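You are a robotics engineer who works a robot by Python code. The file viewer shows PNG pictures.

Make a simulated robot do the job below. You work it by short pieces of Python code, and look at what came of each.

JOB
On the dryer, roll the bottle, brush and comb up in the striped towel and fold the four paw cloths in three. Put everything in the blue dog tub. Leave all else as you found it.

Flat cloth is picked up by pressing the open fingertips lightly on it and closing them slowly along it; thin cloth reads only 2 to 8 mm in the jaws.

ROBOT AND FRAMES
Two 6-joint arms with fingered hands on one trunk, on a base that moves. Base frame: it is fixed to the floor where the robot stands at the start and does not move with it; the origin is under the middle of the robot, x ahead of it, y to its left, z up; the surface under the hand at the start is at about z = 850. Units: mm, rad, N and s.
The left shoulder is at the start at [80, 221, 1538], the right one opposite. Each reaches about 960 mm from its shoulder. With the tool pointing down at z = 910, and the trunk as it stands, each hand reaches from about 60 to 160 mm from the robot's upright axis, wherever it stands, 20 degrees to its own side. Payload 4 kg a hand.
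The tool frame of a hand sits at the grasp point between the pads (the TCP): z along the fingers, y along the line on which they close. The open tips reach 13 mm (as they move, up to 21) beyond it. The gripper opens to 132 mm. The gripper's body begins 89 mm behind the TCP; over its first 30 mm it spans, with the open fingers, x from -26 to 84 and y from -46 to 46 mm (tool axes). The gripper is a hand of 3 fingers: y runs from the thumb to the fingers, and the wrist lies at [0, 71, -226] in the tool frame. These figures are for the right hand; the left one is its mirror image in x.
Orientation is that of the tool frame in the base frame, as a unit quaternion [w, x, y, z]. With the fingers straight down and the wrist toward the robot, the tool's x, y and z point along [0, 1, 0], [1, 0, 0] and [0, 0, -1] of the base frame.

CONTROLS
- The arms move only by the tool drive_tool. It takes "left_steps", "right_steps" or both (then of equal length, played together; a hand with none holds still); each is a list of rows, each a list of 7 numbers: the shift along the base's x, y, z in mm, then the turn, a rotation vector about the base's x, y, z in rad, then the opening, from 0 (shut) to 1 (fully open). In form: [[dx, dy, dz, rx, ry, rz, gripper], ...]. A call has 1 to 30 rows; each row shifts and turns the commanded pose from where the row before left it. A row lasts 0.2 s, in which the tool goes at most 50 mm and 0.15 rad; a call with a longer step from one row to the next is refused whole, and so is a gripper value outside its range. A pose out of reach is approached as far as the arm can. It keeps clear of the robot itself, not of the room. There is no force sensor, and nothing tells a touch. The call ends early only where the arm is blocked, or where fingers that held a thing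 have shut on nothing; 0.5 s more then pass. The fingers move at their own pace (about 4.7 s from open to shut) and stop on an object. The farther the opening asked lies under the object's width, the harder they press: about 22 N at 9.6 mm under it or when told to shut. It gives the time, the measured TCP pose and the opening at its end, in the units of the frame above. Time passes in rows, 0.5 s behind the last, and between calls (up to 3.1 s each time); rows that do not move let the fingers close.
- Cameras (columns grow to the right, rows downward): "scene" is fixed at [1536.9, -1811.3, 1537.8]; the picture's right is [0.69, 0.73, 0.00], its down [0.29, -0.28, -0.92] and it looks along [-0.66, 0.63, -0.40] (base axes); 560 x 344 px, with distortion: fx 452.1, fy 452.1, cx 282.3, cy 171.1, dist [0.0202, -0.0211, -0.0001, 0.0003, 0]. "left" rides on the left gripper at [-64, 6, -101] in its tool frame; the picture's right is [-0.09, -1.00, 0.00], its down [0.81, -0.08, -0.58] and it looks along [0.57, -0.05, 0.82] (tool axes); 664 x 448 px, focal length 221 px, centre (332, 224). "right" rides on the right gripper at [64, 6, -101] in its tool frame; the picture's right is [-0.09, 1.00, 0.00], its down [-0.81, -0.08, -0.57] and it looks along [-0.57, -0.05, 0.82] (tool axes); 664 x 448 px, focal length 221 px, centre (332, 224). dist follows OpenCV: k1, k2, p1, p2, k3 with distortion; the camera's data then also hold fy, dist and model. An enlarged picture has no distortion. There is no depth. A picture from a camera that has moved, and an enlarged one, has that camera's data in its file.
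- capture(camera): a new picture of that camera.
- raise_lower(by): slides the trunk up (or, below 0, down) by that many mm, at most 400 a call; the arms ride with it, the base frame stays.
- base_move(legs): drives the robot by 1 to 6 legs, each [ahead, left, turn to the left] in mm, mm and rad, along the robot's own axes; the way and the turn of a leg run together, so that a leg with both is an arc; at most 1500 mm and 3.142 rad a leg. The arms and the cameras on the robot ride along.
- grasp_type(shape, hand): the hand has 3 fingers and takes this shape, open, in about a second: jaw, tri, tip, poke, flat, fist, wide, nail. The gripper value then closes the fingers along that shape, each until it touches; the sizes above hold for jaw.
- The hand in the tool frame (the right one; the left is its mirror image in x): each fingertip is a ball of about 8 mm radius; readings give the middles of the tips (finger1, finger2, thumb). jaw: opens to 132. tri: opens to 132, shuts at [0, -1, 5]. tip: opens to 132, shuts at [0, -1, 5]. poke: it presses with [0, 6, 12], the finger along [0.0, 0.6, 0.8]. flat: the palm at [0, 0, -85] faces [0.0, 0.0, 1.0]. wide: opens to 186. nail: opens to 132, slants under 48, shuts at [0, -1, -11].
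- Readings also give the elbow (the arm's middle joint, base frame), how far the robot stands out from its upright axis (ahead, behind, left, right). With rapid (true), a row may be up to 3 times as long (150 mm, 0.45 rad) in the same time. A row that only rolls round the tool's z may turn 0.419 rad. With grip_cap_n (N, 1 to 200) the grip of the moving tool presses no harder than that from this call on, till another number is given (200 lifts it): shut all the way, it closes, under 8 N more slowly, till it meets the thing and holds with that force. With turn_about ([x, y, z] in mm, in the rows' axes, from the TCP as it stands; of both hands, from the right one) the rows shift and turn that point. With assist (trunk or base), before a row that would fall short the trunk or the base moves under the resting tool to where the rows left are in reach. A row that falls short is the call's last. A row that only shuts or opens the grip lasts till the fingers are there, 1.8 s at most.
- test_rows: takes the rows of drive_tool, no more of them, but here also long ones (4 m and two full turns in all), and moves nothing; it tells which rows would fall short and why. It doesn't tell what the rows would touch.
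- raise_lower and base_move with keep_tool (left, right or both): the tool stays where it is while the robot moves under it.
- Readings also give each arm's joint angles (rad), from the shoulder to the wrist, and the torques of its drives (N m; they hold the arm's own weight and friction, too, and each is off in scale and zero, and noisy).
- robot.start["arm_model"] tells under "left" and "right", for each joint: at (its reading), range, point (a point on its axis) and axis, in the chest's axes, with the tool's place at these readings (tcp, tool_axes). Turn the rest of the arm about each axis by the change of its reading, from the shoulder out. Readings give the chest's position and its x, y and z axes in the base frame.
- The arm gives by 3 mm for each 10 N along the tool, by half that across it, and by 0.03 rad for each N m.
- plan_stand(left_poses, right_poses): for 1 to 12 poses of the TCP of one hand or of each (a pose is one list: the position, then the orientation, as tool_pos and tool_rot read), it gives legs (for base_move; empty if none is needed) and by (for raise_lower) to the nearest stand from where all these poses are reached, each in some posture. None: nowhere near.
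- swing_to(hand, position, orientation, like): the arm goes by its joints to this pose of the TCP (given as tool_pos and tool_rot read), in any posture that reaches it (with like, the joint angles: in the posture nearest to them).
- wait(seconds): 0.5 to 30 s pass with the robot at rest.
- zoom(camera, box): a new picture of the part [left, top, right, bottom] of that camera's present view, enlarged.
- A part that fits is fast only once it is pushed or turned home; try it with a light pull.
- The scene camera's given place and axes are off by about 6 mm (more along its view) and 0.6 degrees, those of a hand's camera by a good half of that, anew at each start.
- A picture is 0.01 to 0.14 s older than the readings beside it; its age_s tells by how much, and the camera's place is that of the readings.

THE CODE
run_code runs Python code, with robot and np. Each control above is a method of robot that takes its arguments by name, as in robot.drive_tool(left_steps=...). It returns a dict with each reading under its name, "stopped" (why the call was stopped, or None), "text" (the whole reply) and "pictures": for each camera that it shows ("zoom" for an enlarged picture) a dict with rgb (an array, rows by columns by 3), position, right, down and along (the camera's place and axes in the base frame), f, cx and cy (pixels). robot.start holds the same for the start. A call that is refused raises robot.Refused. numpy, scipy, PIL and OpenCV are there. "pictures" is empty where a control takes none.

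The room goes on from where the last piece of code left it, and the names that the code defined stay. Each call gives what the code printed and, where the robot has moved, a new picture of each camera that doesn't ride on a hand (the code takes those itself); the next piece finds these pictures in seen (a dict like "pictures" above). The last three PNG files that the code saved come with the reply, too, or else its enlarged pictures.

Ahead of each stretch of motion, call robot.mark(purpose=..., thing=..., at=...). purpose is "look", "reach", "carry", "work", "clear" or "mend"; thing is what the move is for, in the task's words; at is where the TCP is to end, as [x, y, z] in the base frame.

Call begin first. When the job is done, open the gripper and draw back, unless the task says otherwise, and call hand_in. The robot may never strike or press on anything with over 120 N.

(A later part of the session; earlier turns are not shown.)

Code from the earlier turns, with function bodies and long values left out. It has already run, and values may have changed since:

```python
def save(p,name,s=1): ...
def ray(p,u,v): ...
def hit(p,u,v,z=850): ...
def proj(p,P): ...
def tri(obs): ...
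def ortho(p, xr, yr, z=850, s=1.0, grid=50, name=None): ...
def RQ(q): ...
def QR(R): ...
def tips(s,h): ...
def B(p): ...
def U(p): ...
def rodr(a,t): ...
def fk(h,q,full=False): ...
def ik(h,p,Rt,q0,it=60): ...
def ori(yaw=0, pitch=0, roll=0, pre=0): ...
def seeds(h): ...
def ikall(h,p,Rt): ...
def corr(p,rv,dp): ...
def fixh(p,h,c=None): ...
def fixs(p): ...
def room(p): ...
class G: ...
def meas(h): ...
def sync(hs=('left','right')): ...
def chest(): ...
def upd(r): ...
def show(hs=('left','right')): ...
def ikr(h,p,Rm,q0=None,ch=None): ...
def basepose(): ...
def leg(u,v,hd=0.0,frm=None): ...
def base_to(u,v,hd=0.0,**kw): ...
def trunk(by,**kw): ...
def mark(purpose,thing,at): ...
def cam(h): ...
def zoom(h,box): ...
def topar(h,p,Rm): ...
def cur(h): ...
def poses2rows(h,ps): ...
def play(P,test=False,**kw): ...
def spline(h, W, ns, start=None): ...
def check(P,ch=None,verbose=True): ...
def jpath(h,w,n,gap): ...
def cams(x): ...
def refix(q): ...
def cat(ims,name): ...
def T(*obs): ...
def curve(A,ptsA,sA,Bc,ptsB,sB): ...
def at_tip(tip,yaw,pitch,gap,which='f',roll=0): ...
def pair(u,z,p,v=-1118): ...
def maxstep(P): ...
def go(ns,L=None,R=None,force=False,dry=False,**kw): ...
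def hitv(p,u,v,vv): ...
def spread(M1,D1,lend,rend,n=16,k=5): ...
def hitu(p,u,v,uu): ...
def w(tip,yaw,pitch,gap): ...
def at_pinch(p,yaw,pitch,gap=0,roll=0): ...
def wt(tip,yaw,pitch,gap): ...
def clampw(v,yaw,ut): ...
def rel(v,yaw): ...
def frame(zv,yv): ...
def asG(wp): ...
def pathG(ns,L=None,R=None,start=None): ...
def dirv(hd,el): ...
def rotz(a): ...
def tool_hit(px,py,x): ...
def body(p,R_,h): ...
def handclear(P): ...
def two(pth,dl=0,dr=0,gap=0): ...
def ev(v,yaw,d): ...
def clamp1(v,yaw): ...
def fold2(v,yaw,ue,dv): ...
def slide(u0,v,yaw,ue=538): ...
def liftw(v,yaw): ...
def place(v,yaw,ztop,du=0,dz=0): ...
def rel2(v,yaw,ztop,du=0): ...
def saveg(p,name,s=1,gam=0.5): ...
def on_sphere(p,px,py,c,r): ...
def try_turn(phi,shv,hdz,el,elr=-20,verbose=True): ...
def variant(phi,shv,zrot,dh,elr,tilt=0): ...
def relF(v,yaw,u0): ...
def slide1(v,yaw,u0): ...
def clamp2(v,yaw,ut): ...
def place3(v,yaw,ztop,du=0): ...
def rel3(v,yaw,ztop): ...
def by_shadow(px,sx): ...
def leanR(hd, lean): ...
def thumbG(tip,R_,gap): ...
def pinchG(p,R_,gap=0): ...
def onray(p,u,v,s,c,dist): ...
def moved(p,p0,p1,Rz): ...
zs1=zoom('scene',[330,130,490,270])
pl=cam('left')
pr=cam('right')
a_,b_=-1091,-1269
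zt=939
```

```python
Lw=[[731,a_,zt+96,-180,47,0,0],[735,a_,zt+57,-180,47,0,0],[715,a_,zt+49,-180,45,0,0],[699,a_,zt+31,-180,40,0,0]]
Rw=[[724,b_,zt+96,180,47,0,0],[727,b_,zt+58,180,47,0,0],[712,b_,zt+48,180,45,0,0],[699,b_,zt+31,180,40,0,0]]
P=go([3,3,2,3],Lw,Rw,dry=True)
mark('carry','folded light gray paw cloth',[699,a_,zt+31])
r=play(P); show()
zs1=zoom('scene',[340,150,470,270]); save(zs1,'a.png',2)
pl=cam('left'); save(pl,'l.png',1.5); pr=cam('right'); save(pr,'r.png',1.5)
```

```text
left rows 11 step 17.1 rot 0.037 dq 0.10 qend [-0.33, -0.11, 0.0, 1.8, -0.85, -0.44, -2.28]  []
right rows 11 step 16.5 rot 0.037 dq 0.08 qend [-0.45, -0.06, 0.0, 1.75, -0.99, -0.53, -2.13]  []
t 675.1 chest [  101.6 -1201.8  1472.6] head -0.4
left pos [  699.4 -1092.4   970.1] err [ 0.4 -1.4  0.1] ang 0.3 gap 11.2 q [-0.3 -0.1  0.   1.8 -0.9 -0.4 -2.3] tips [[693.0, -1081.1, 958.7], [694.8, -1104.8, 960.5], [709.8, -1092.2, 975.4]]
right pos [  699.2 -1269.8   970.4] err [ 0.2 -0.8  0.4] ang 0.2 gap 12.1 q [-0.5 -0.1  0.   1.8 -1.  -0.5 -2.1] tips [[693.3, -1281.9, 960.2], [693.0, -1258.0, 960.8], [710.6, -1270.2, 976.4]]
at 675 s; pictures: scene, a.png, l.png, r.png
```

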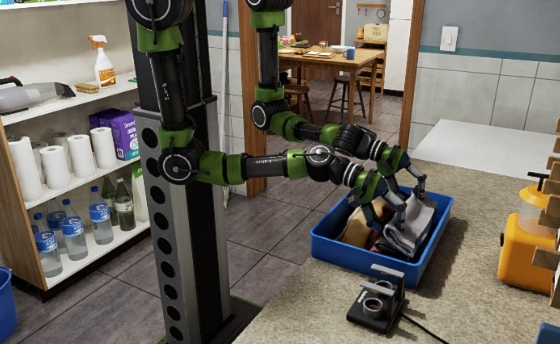

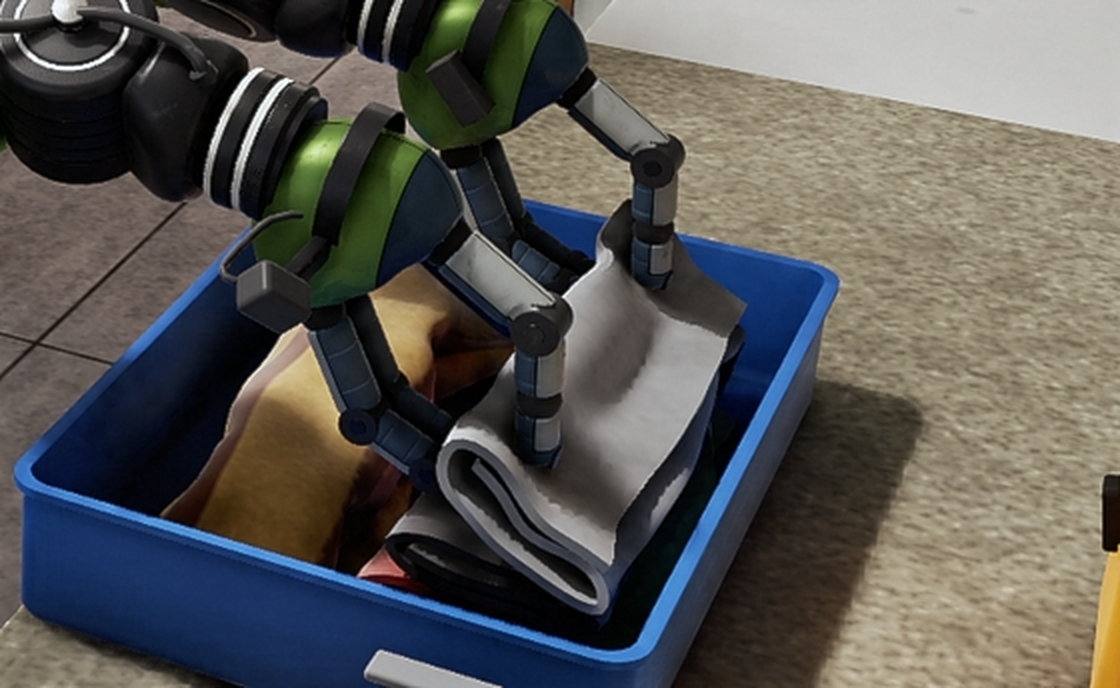

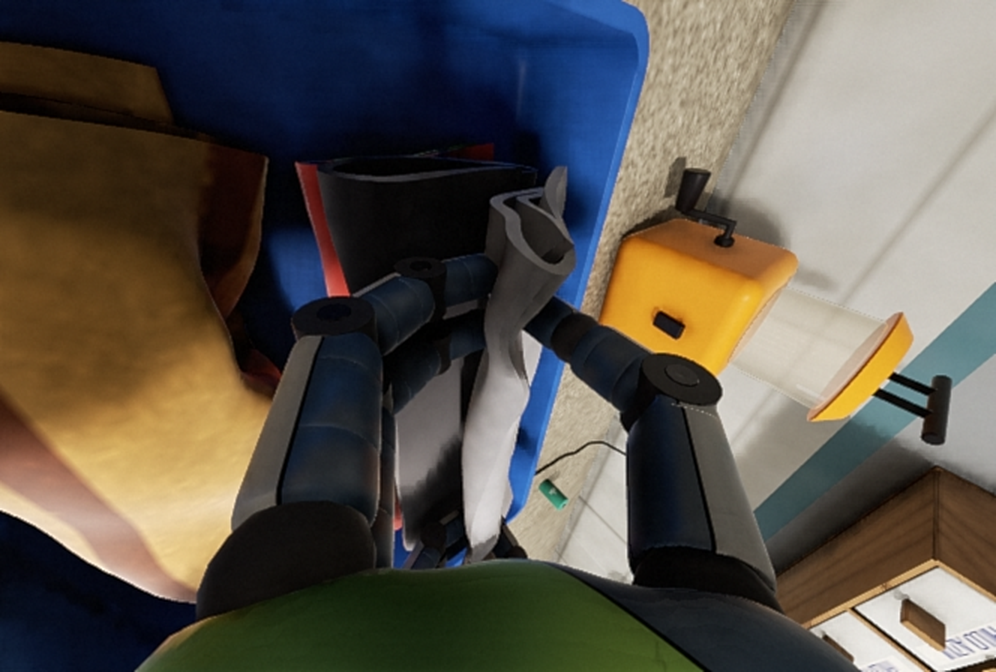

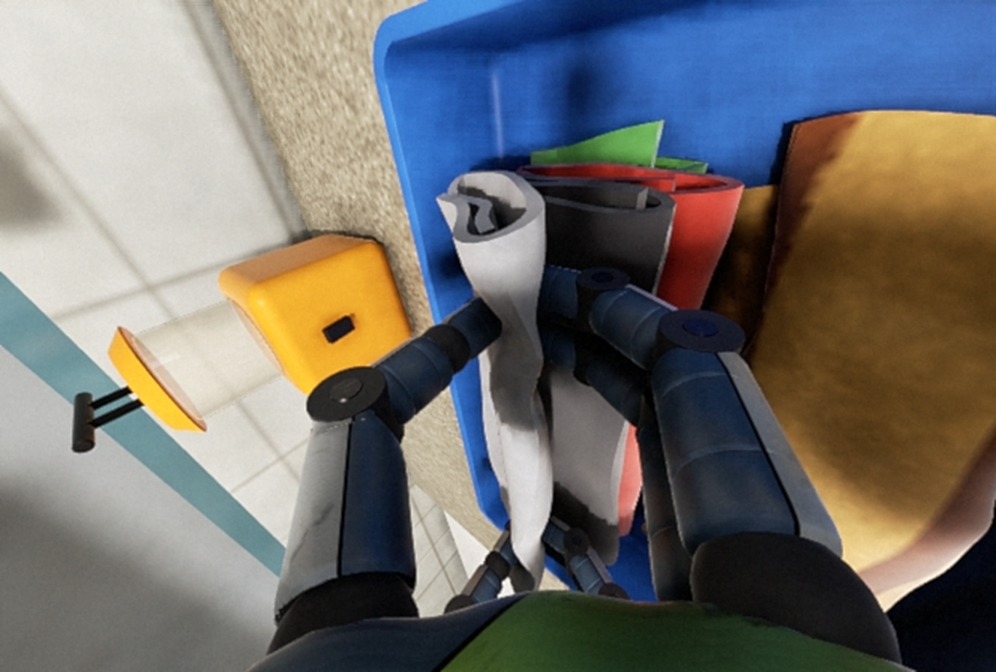

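```python
print('far fold right',T((zs1,605,606,2),(pr,470,176,1.5)))
Lw=rel3(a_,-180,zt); Rw=rel3(b_,180,zt); Lw[0][0]=692; Rw[0][0]=690
P=go([1,4,3,2,2],Lw,Rw,dry=True)
mark('clear','folded light gray paw cloth',Lw[-1][:3])
r=play(P); show()
zs1=zoom('scene',[340,150,470,270]); save(zs1,'a.png',2)
pl=cam('left'); save(pl,'l.png',1.5); pr=cam('right'); save(pr,'r.png',1.5)
```

```text
far fold right [  752.9 -1307.4   934.7     3.2]
left rows 12 step 16.4 rot 0.091 dq 0.12 qend [-0.27, 0.13, 0.0, 1.92, -0.21, -1.24, -2.89]  []
right rows 12 step 16.4 rot 0.091 dq 0.11 qend [-0.38, 0.17, 0.0, 1.87, -0.29, -1.25, -2.79]  []
t 678.1 chest [  102.6 -1201.8  1472.6] head -0.4
left pos [  671.9 -1091.9  1016.8] err [-0.2 -0.9 -0.3] ang 0.2 gap 42.5 q [-0.3  0.1  0.   1.9 -0.2 -1.2 -2.9] tips [[643.0, -1079.7, 1007.6], [644.3, -1103.7, 1007.1], [703.1, -1092.1, 1017.9]]
right pos [  672.  -1270.1  1016.6] err [-0.  -1.1 -0.5] ang 0.2 gap 44.0 q [-0.4  0.2  0.   1.9 -0.3 -1.3 -2.8] tips [[642.8, -1281.8, 1007.2], [643.7, -1257.8, 1007.5], [702.8, -1270.4, 1017.7]]
at 678 s; pictures: scene, a.png, l.png, r.png
```

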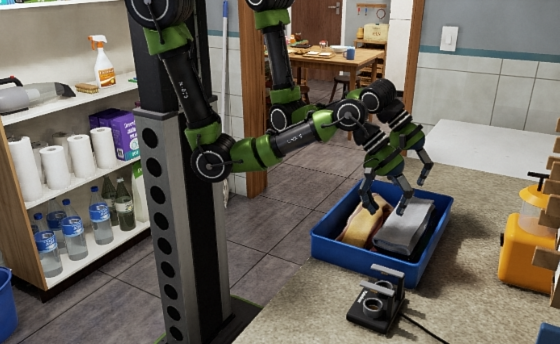

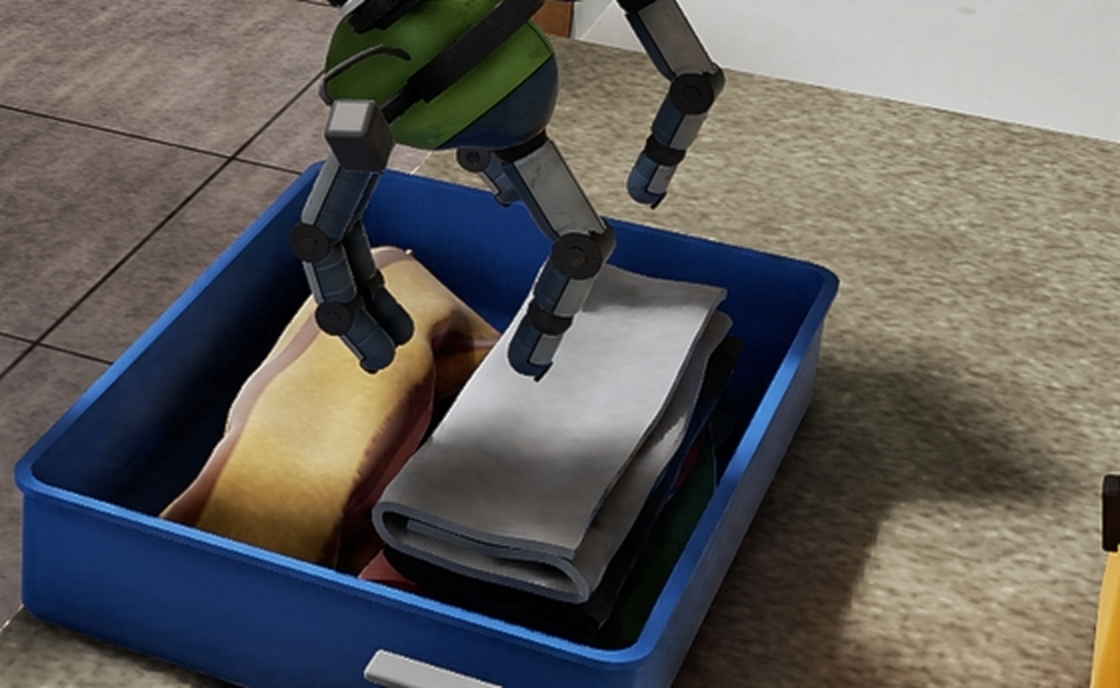

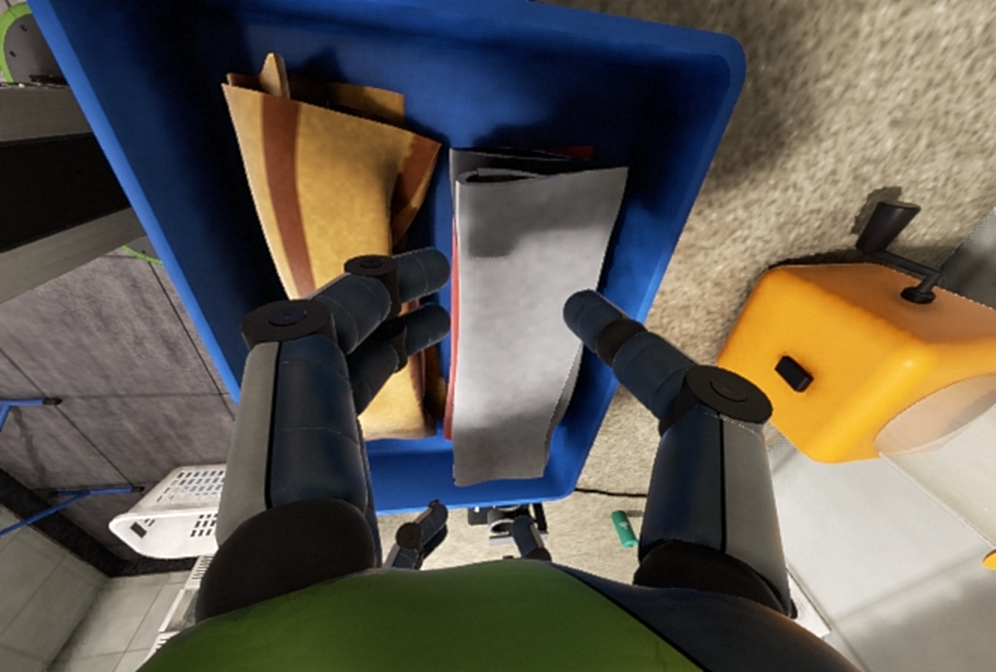

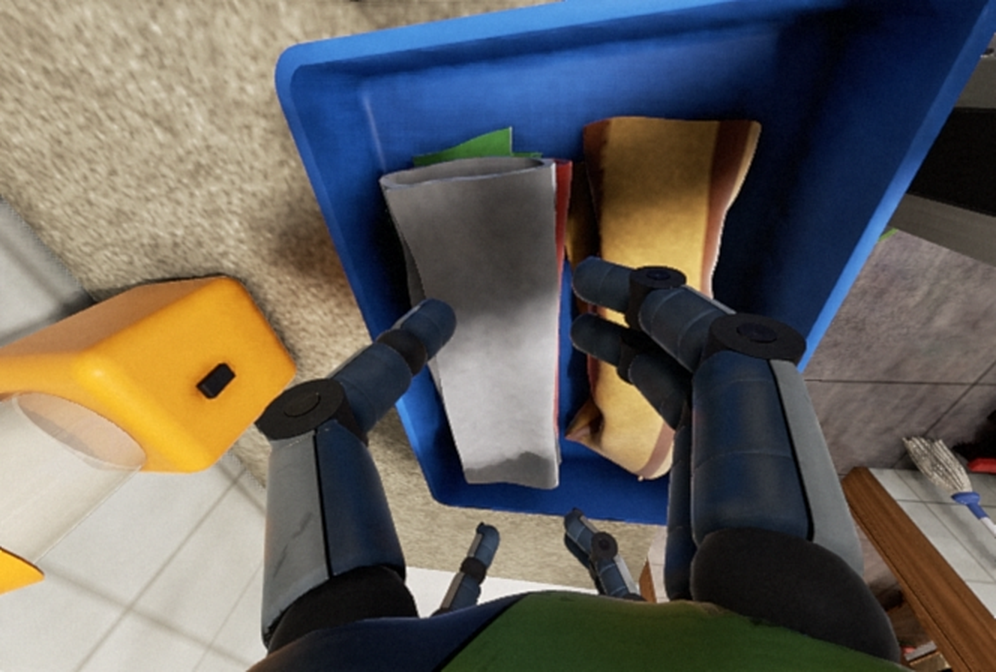

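```python
print('top near right',T((zs1,374,512,2),(pr,554,163,1.5)))
print('top far right',T((zs1,575,552,2),(pr,385,189,1.5)))
print('top far left',T((zs1,726,292,2),(pl,628,167,1.5)))
print('near left',T((pr,557,487,1.5),(pl,457,180,1.5)))
zl1=zoom('left',[120,15,320,150]); saveg(zl1,'l.png',1.5,0.7)
zr1=zoom('right',[330,40,540,200]); saveg(zr1,'r.png',1.5,0.7)
zr2=zoom('right',[350,240,480,340]); saveg(zr2,'b.png',1.5,0.7)
```

```text
top near right [  658.7 -1311.1   953.      1. ]
top far right [  739.5 -1306.4   956.9     1.3]
top far left [  736.8 -1047.9   951.5     1.2]
near left [  654.2 -1058.9   956.3     1.1]
at 678 s; pictures: l.png, r.png, b.png
```

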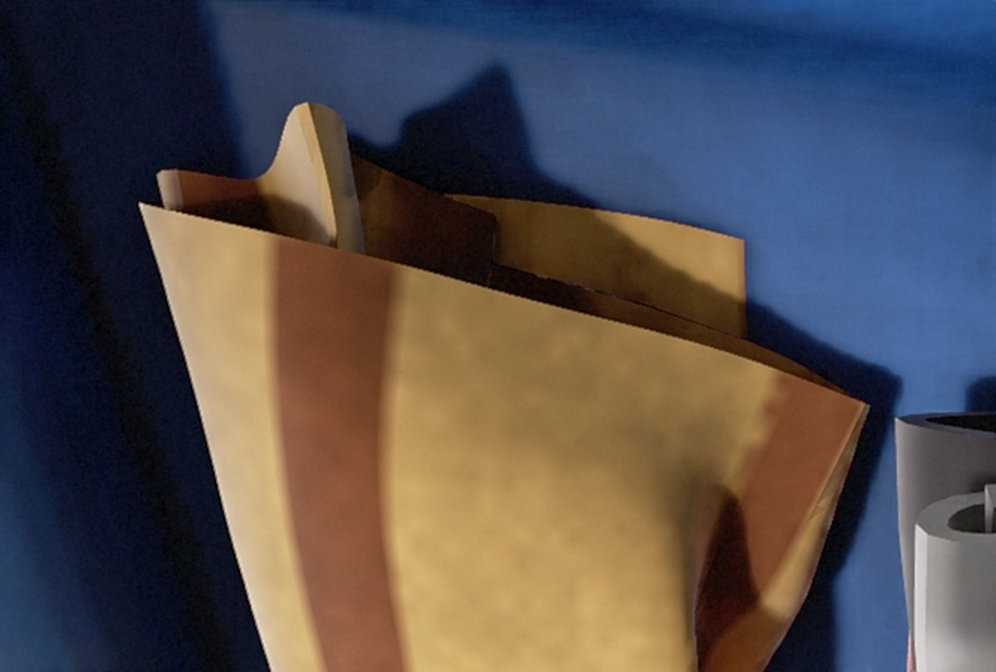

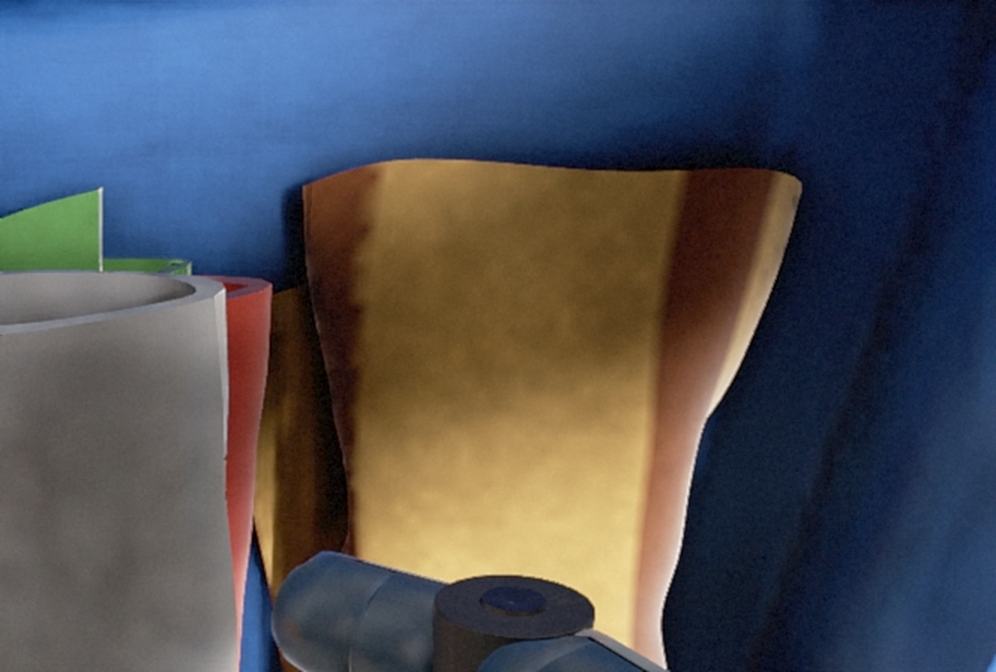

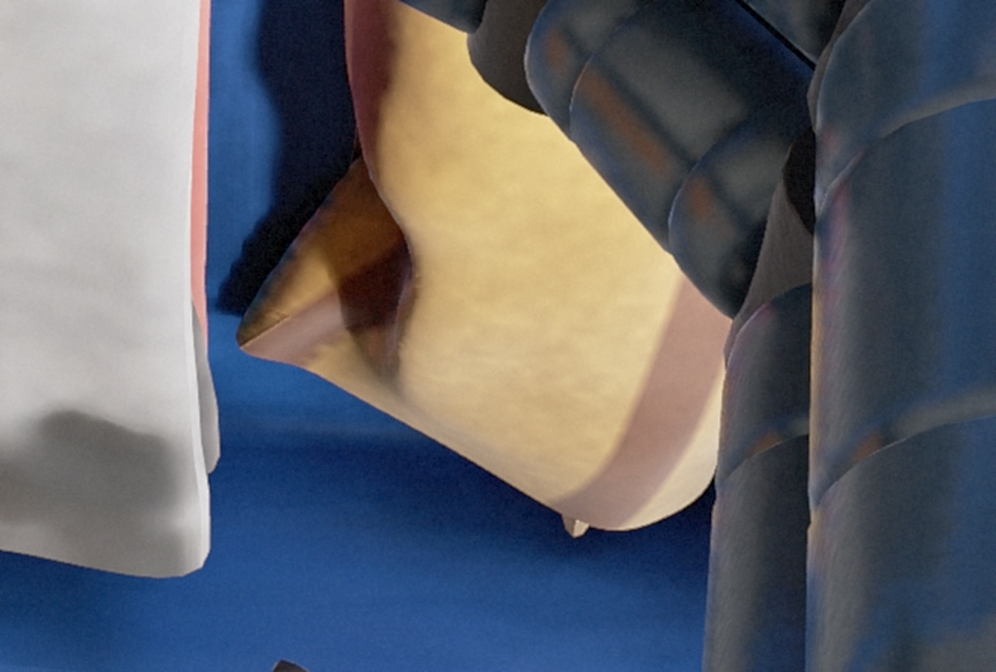

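```python
Lw=[[630,-1080,1075,-180,10,0,68],[490,-1040,1130,-180,15,0,132]]
Rw=[[630,-1290,1075,180,10,0,68],[490,-1350,1130,180,15,0,132]]
P=go([4,10],Lw,Rw,dry=True)
t=robot.test_rows(**{h+'_steps':poses2rows(h,v) for h,v in P.items()}); print(t['text'][:200])
if 'every row is in reach' in t['text']:
    mark('clear','blue dog tub',[490,-1040,1130])
    r=play(P); upd(robot.wait(seconds=1.5)); show()
    zs1=zoom('scene',[300,150,470,300]); save(zs1,'a.png',2)
    ps=cam('scene'); save(ps,'s.png',2)
    st=robot.start['pictures']['scene']; save(st,'s0.png',2)
```

```text
left rows 14 step 24.0 rot 0.012 dq 0.08 qend [-0.3, -0.28, 0.0, 2.57, -0.25, -1.47, -2.93] BAD [(10, 16, np.float64(0.04)), (11, 32, np.float64(0.08)), (12, 42, np.float64(0.11)), (13, 46, np.float64(0.12))]
right rows 14 step 24.7 rot 0.012 dq 0.09 qend [-0.38, -0.26, 0.0, 2.57, -0.3, -1.49, -2.89] BAD [(10, 8, np.float64(0.02)), (11, 23, np.float64(0.06)), (12, 34, np.float64(0.09)), (13, 38, np.float64(0.1))]
left hand would fall short: row 11, 12, 13 (row 11: joint 3 at its end (1 is at the shoulder); short by 17.0 mm and 0.017 rad; the last pose is in reach with the trunk moved by 100.0 mm; with assist t
at 678 s; pictures: scene
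```

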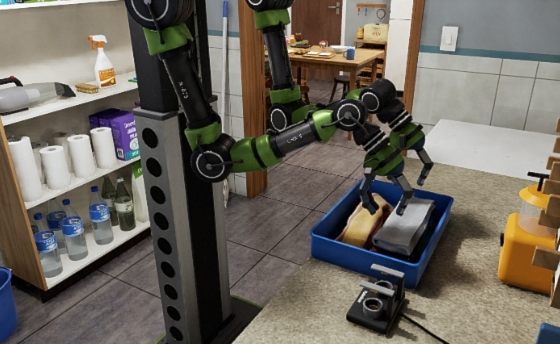

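```python
Lw=[[640,-1070,1070,-180,8,0,68],[560,-1000,1135,-180,6,0,132]]
Rw=[[640,-1305,1070,180,8,0,68],[560,-1400,1135,180,6,0,132]]
P=go([4,10],Lw,Rw,dry=True)
t=robot.test_rows(**{h+'_steps':poses2rows(h,v) for h,v in P.items()}); print(t['text'][:200])
if 'every row is in reach' in t['text']:
    mark('clear','blue dog tub',[560,-1000,1135])
    r=play(P); upd(robot.wait(seconds=1.5)); show()
    zs1=zoom('scene',[300,150,470,300]); save(zs1,'a.png',2)
    ps=cam('scene'); save(ps,'s.png',2)
    st=robot.start['pictures']['scene']; save(st,'s0.png',2)
```

```text
left rows 14 step 21.6 rot 0.005 dq 0.07 qend [-0.06, 0.04, 0.0, 2.46, -0.05, -1.7, -3.0] BAD [(8, 4, np.float64(0.04)), (9, 5, np.float64(0.06)), (10, 7, np.float64(0.08)), (11, 8, np.float64(0.09)), (12, 9, np.float64(0.1)), (13, 9, np.float64(0.1))]
right rows 14 step 23.7 rot 0.005 dq 0.07 qend [-0.09, 0.05, 0.0, 2.45, -0.06, -1.7, -3.0] BAD [(9, 4, np.float64(0.04)), (10, 6, np.float64(0.06)), (11, 7, np.float64(0.08)), (12, 8, np.float64(0.09)), (13, 8, np.float64(0.09))]
left hand would fall short: row 9, 10, 11, 13 (row 9: joint 6 at its end (1 is at the shoulder); short by 17.0 mm and 0.017 rad; no clear posture reaches the last pose from here; it does with the base
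at 678 s; pictures: scene
```

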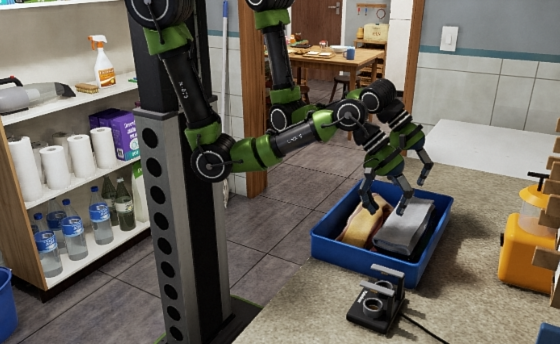

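```python
Lw=[[640,-1078,1070,-176,8,0,68],[560,-1040,1135,-166,6,0,132]]
Rw=[[640,-1298,1070,176,8,0,68],[560,-1360,1135,166,6,0,132]]
P=go([4,10],Lw,Rw,dry=True)
t=robot.test_rows(**{h+'_steps':poses2rows(h,v) for h,v in P.items()}); print(t['text'][:200])
if 'every row is in reach' in t['text']:
    mark('clear','blue dog tub',[560,-1040,1135])
    r=play(P); upd(robot.wait(seconds=1.0)); show()
    zs1=zoom('scene',[300,150,470,300]); save(zs1,'a.png',2)
    ps=cam('scene'); save(ps,'s.png',2)
    st=robot.start['pictures']['scene']; save(st,'s0.png',2)
```

```text
left rows 14 step 20.9 rot 0.024 dq 0.06 qend [-0.25, 0.07, 0.0, 2.43, -0.34, -1.75, -2.82]  []
right rows 14 step 22.6 rot 0.024 dq 0.07 qend [-0.28, 0.08, 0.0, 2.42, -0.35, -1.75, -2.82]  []
every row is in reach
left fingertips at the last pose, as now bent (base frame): [[811.0, -834.0, 1126.0], [825.0, -854.0, 1126.0], [869.0, -813.0, 1134.0]]
right fingertips at the last pose, as now 
t 682.3 chest [  101.7 -1201.9  1472.6] head -0.4
left pos [  560.  -1040.8  1134.4] err [-0.  -0.8 -0.6] ang 0.1 gap 130.9 q [-0.3  0.1  0.   2.4 -0.3 -1.7 -2.8] tips [[486.4, -1047.6, 1121.0], [492.0, -1070.8, 1121.8], [632.9, -1023.0, 1138.1]]
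right pos [  560.2 -1361.2  1134.4] err [ 0.2 -1.2 -0.6] ang 0.4 gap 132.0 q [-0.3  0.1  0.   2.4 -0.4 -1.7 -2.8] tips [[486.4, -1355.0, 1121.0], [492.7, -1332.3, 1121.6], [633.4, -1379.6, 1138.9]]
at 682 s; pictures: scene, a.png, s.png, s0.png
```

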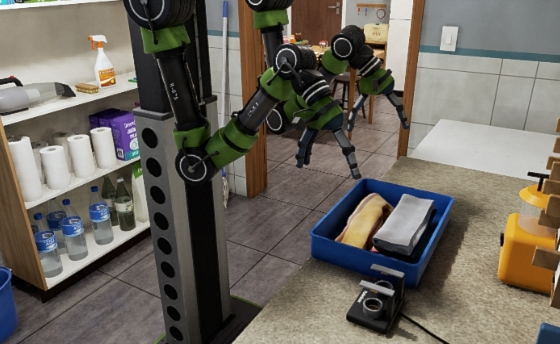

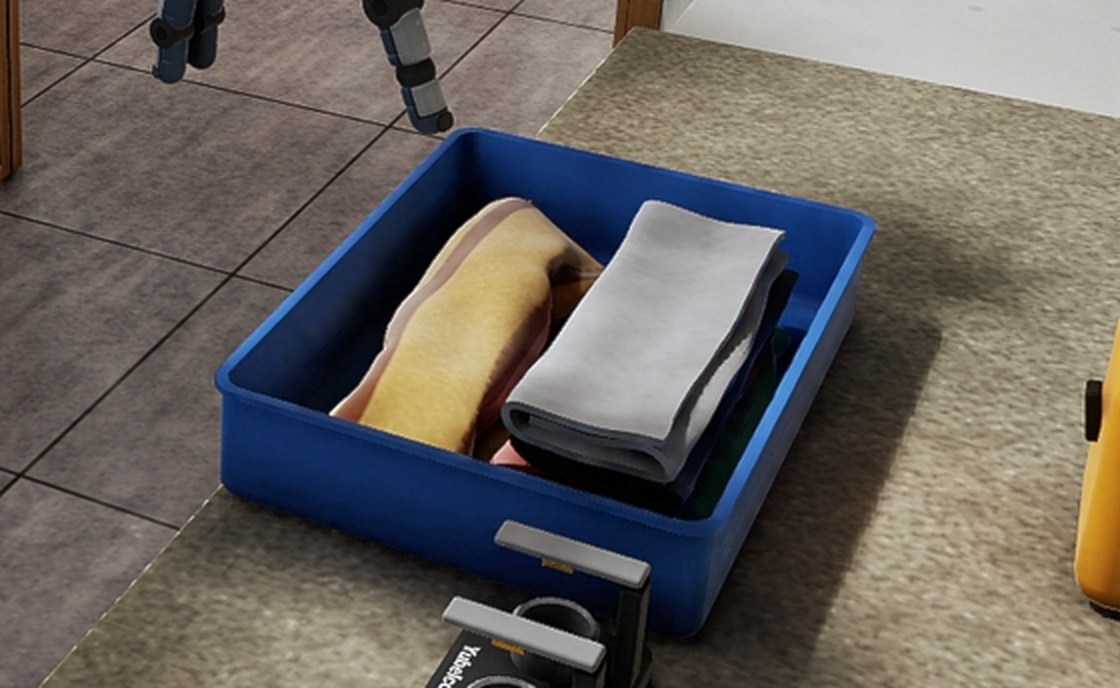

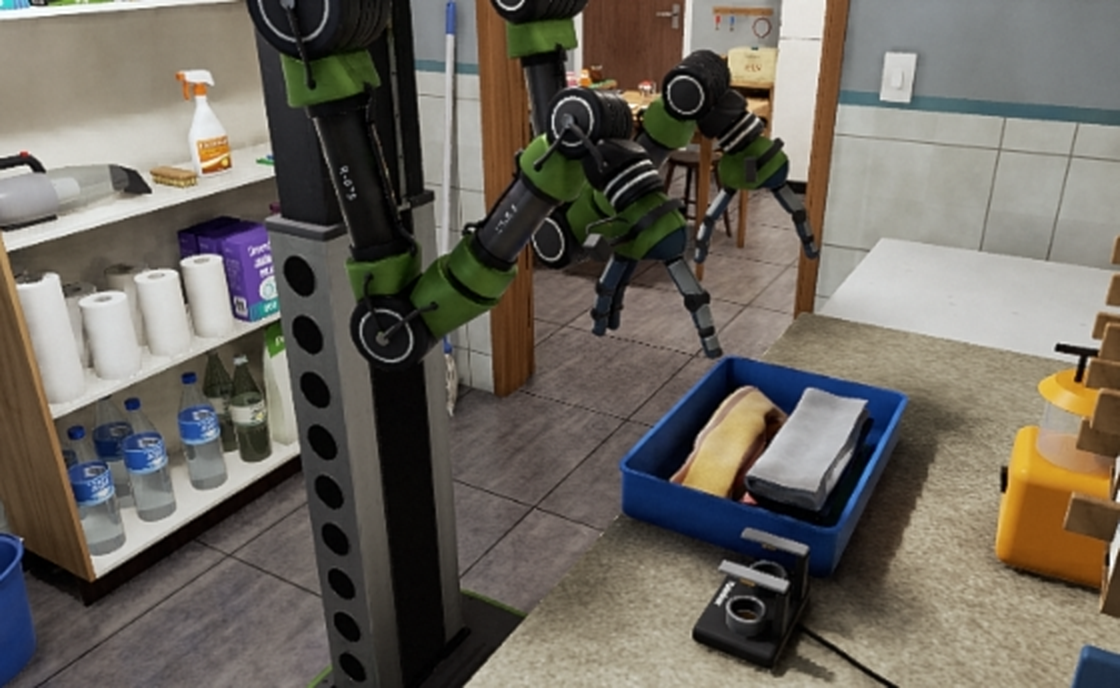

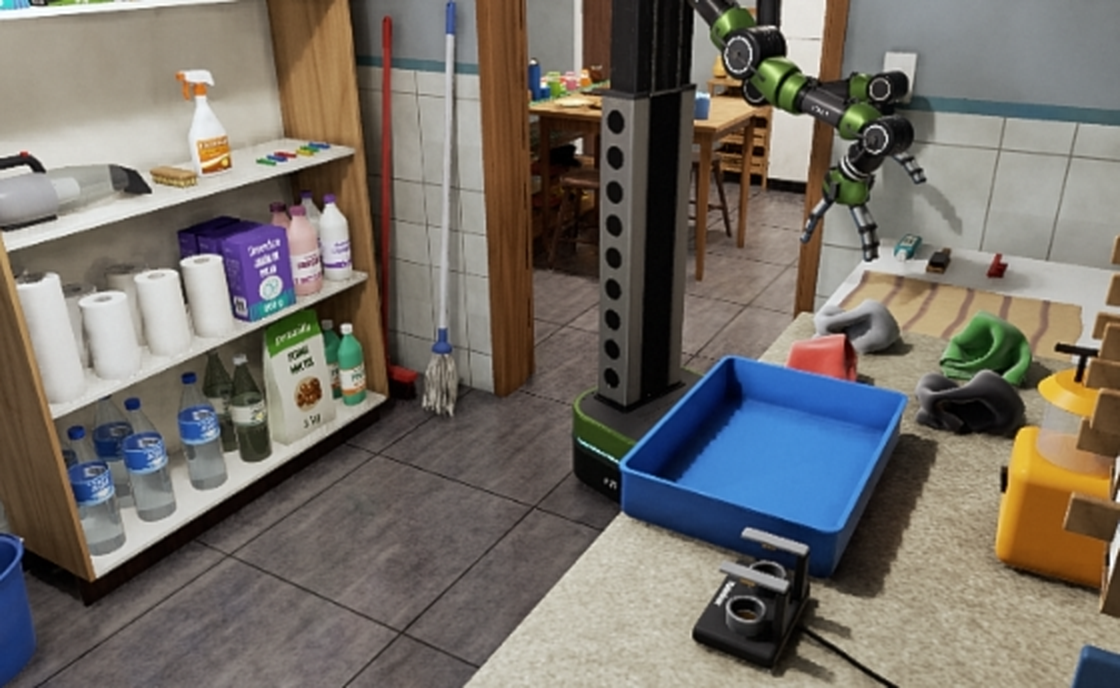

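Request:
hand_in()

```text
Handed in.
```

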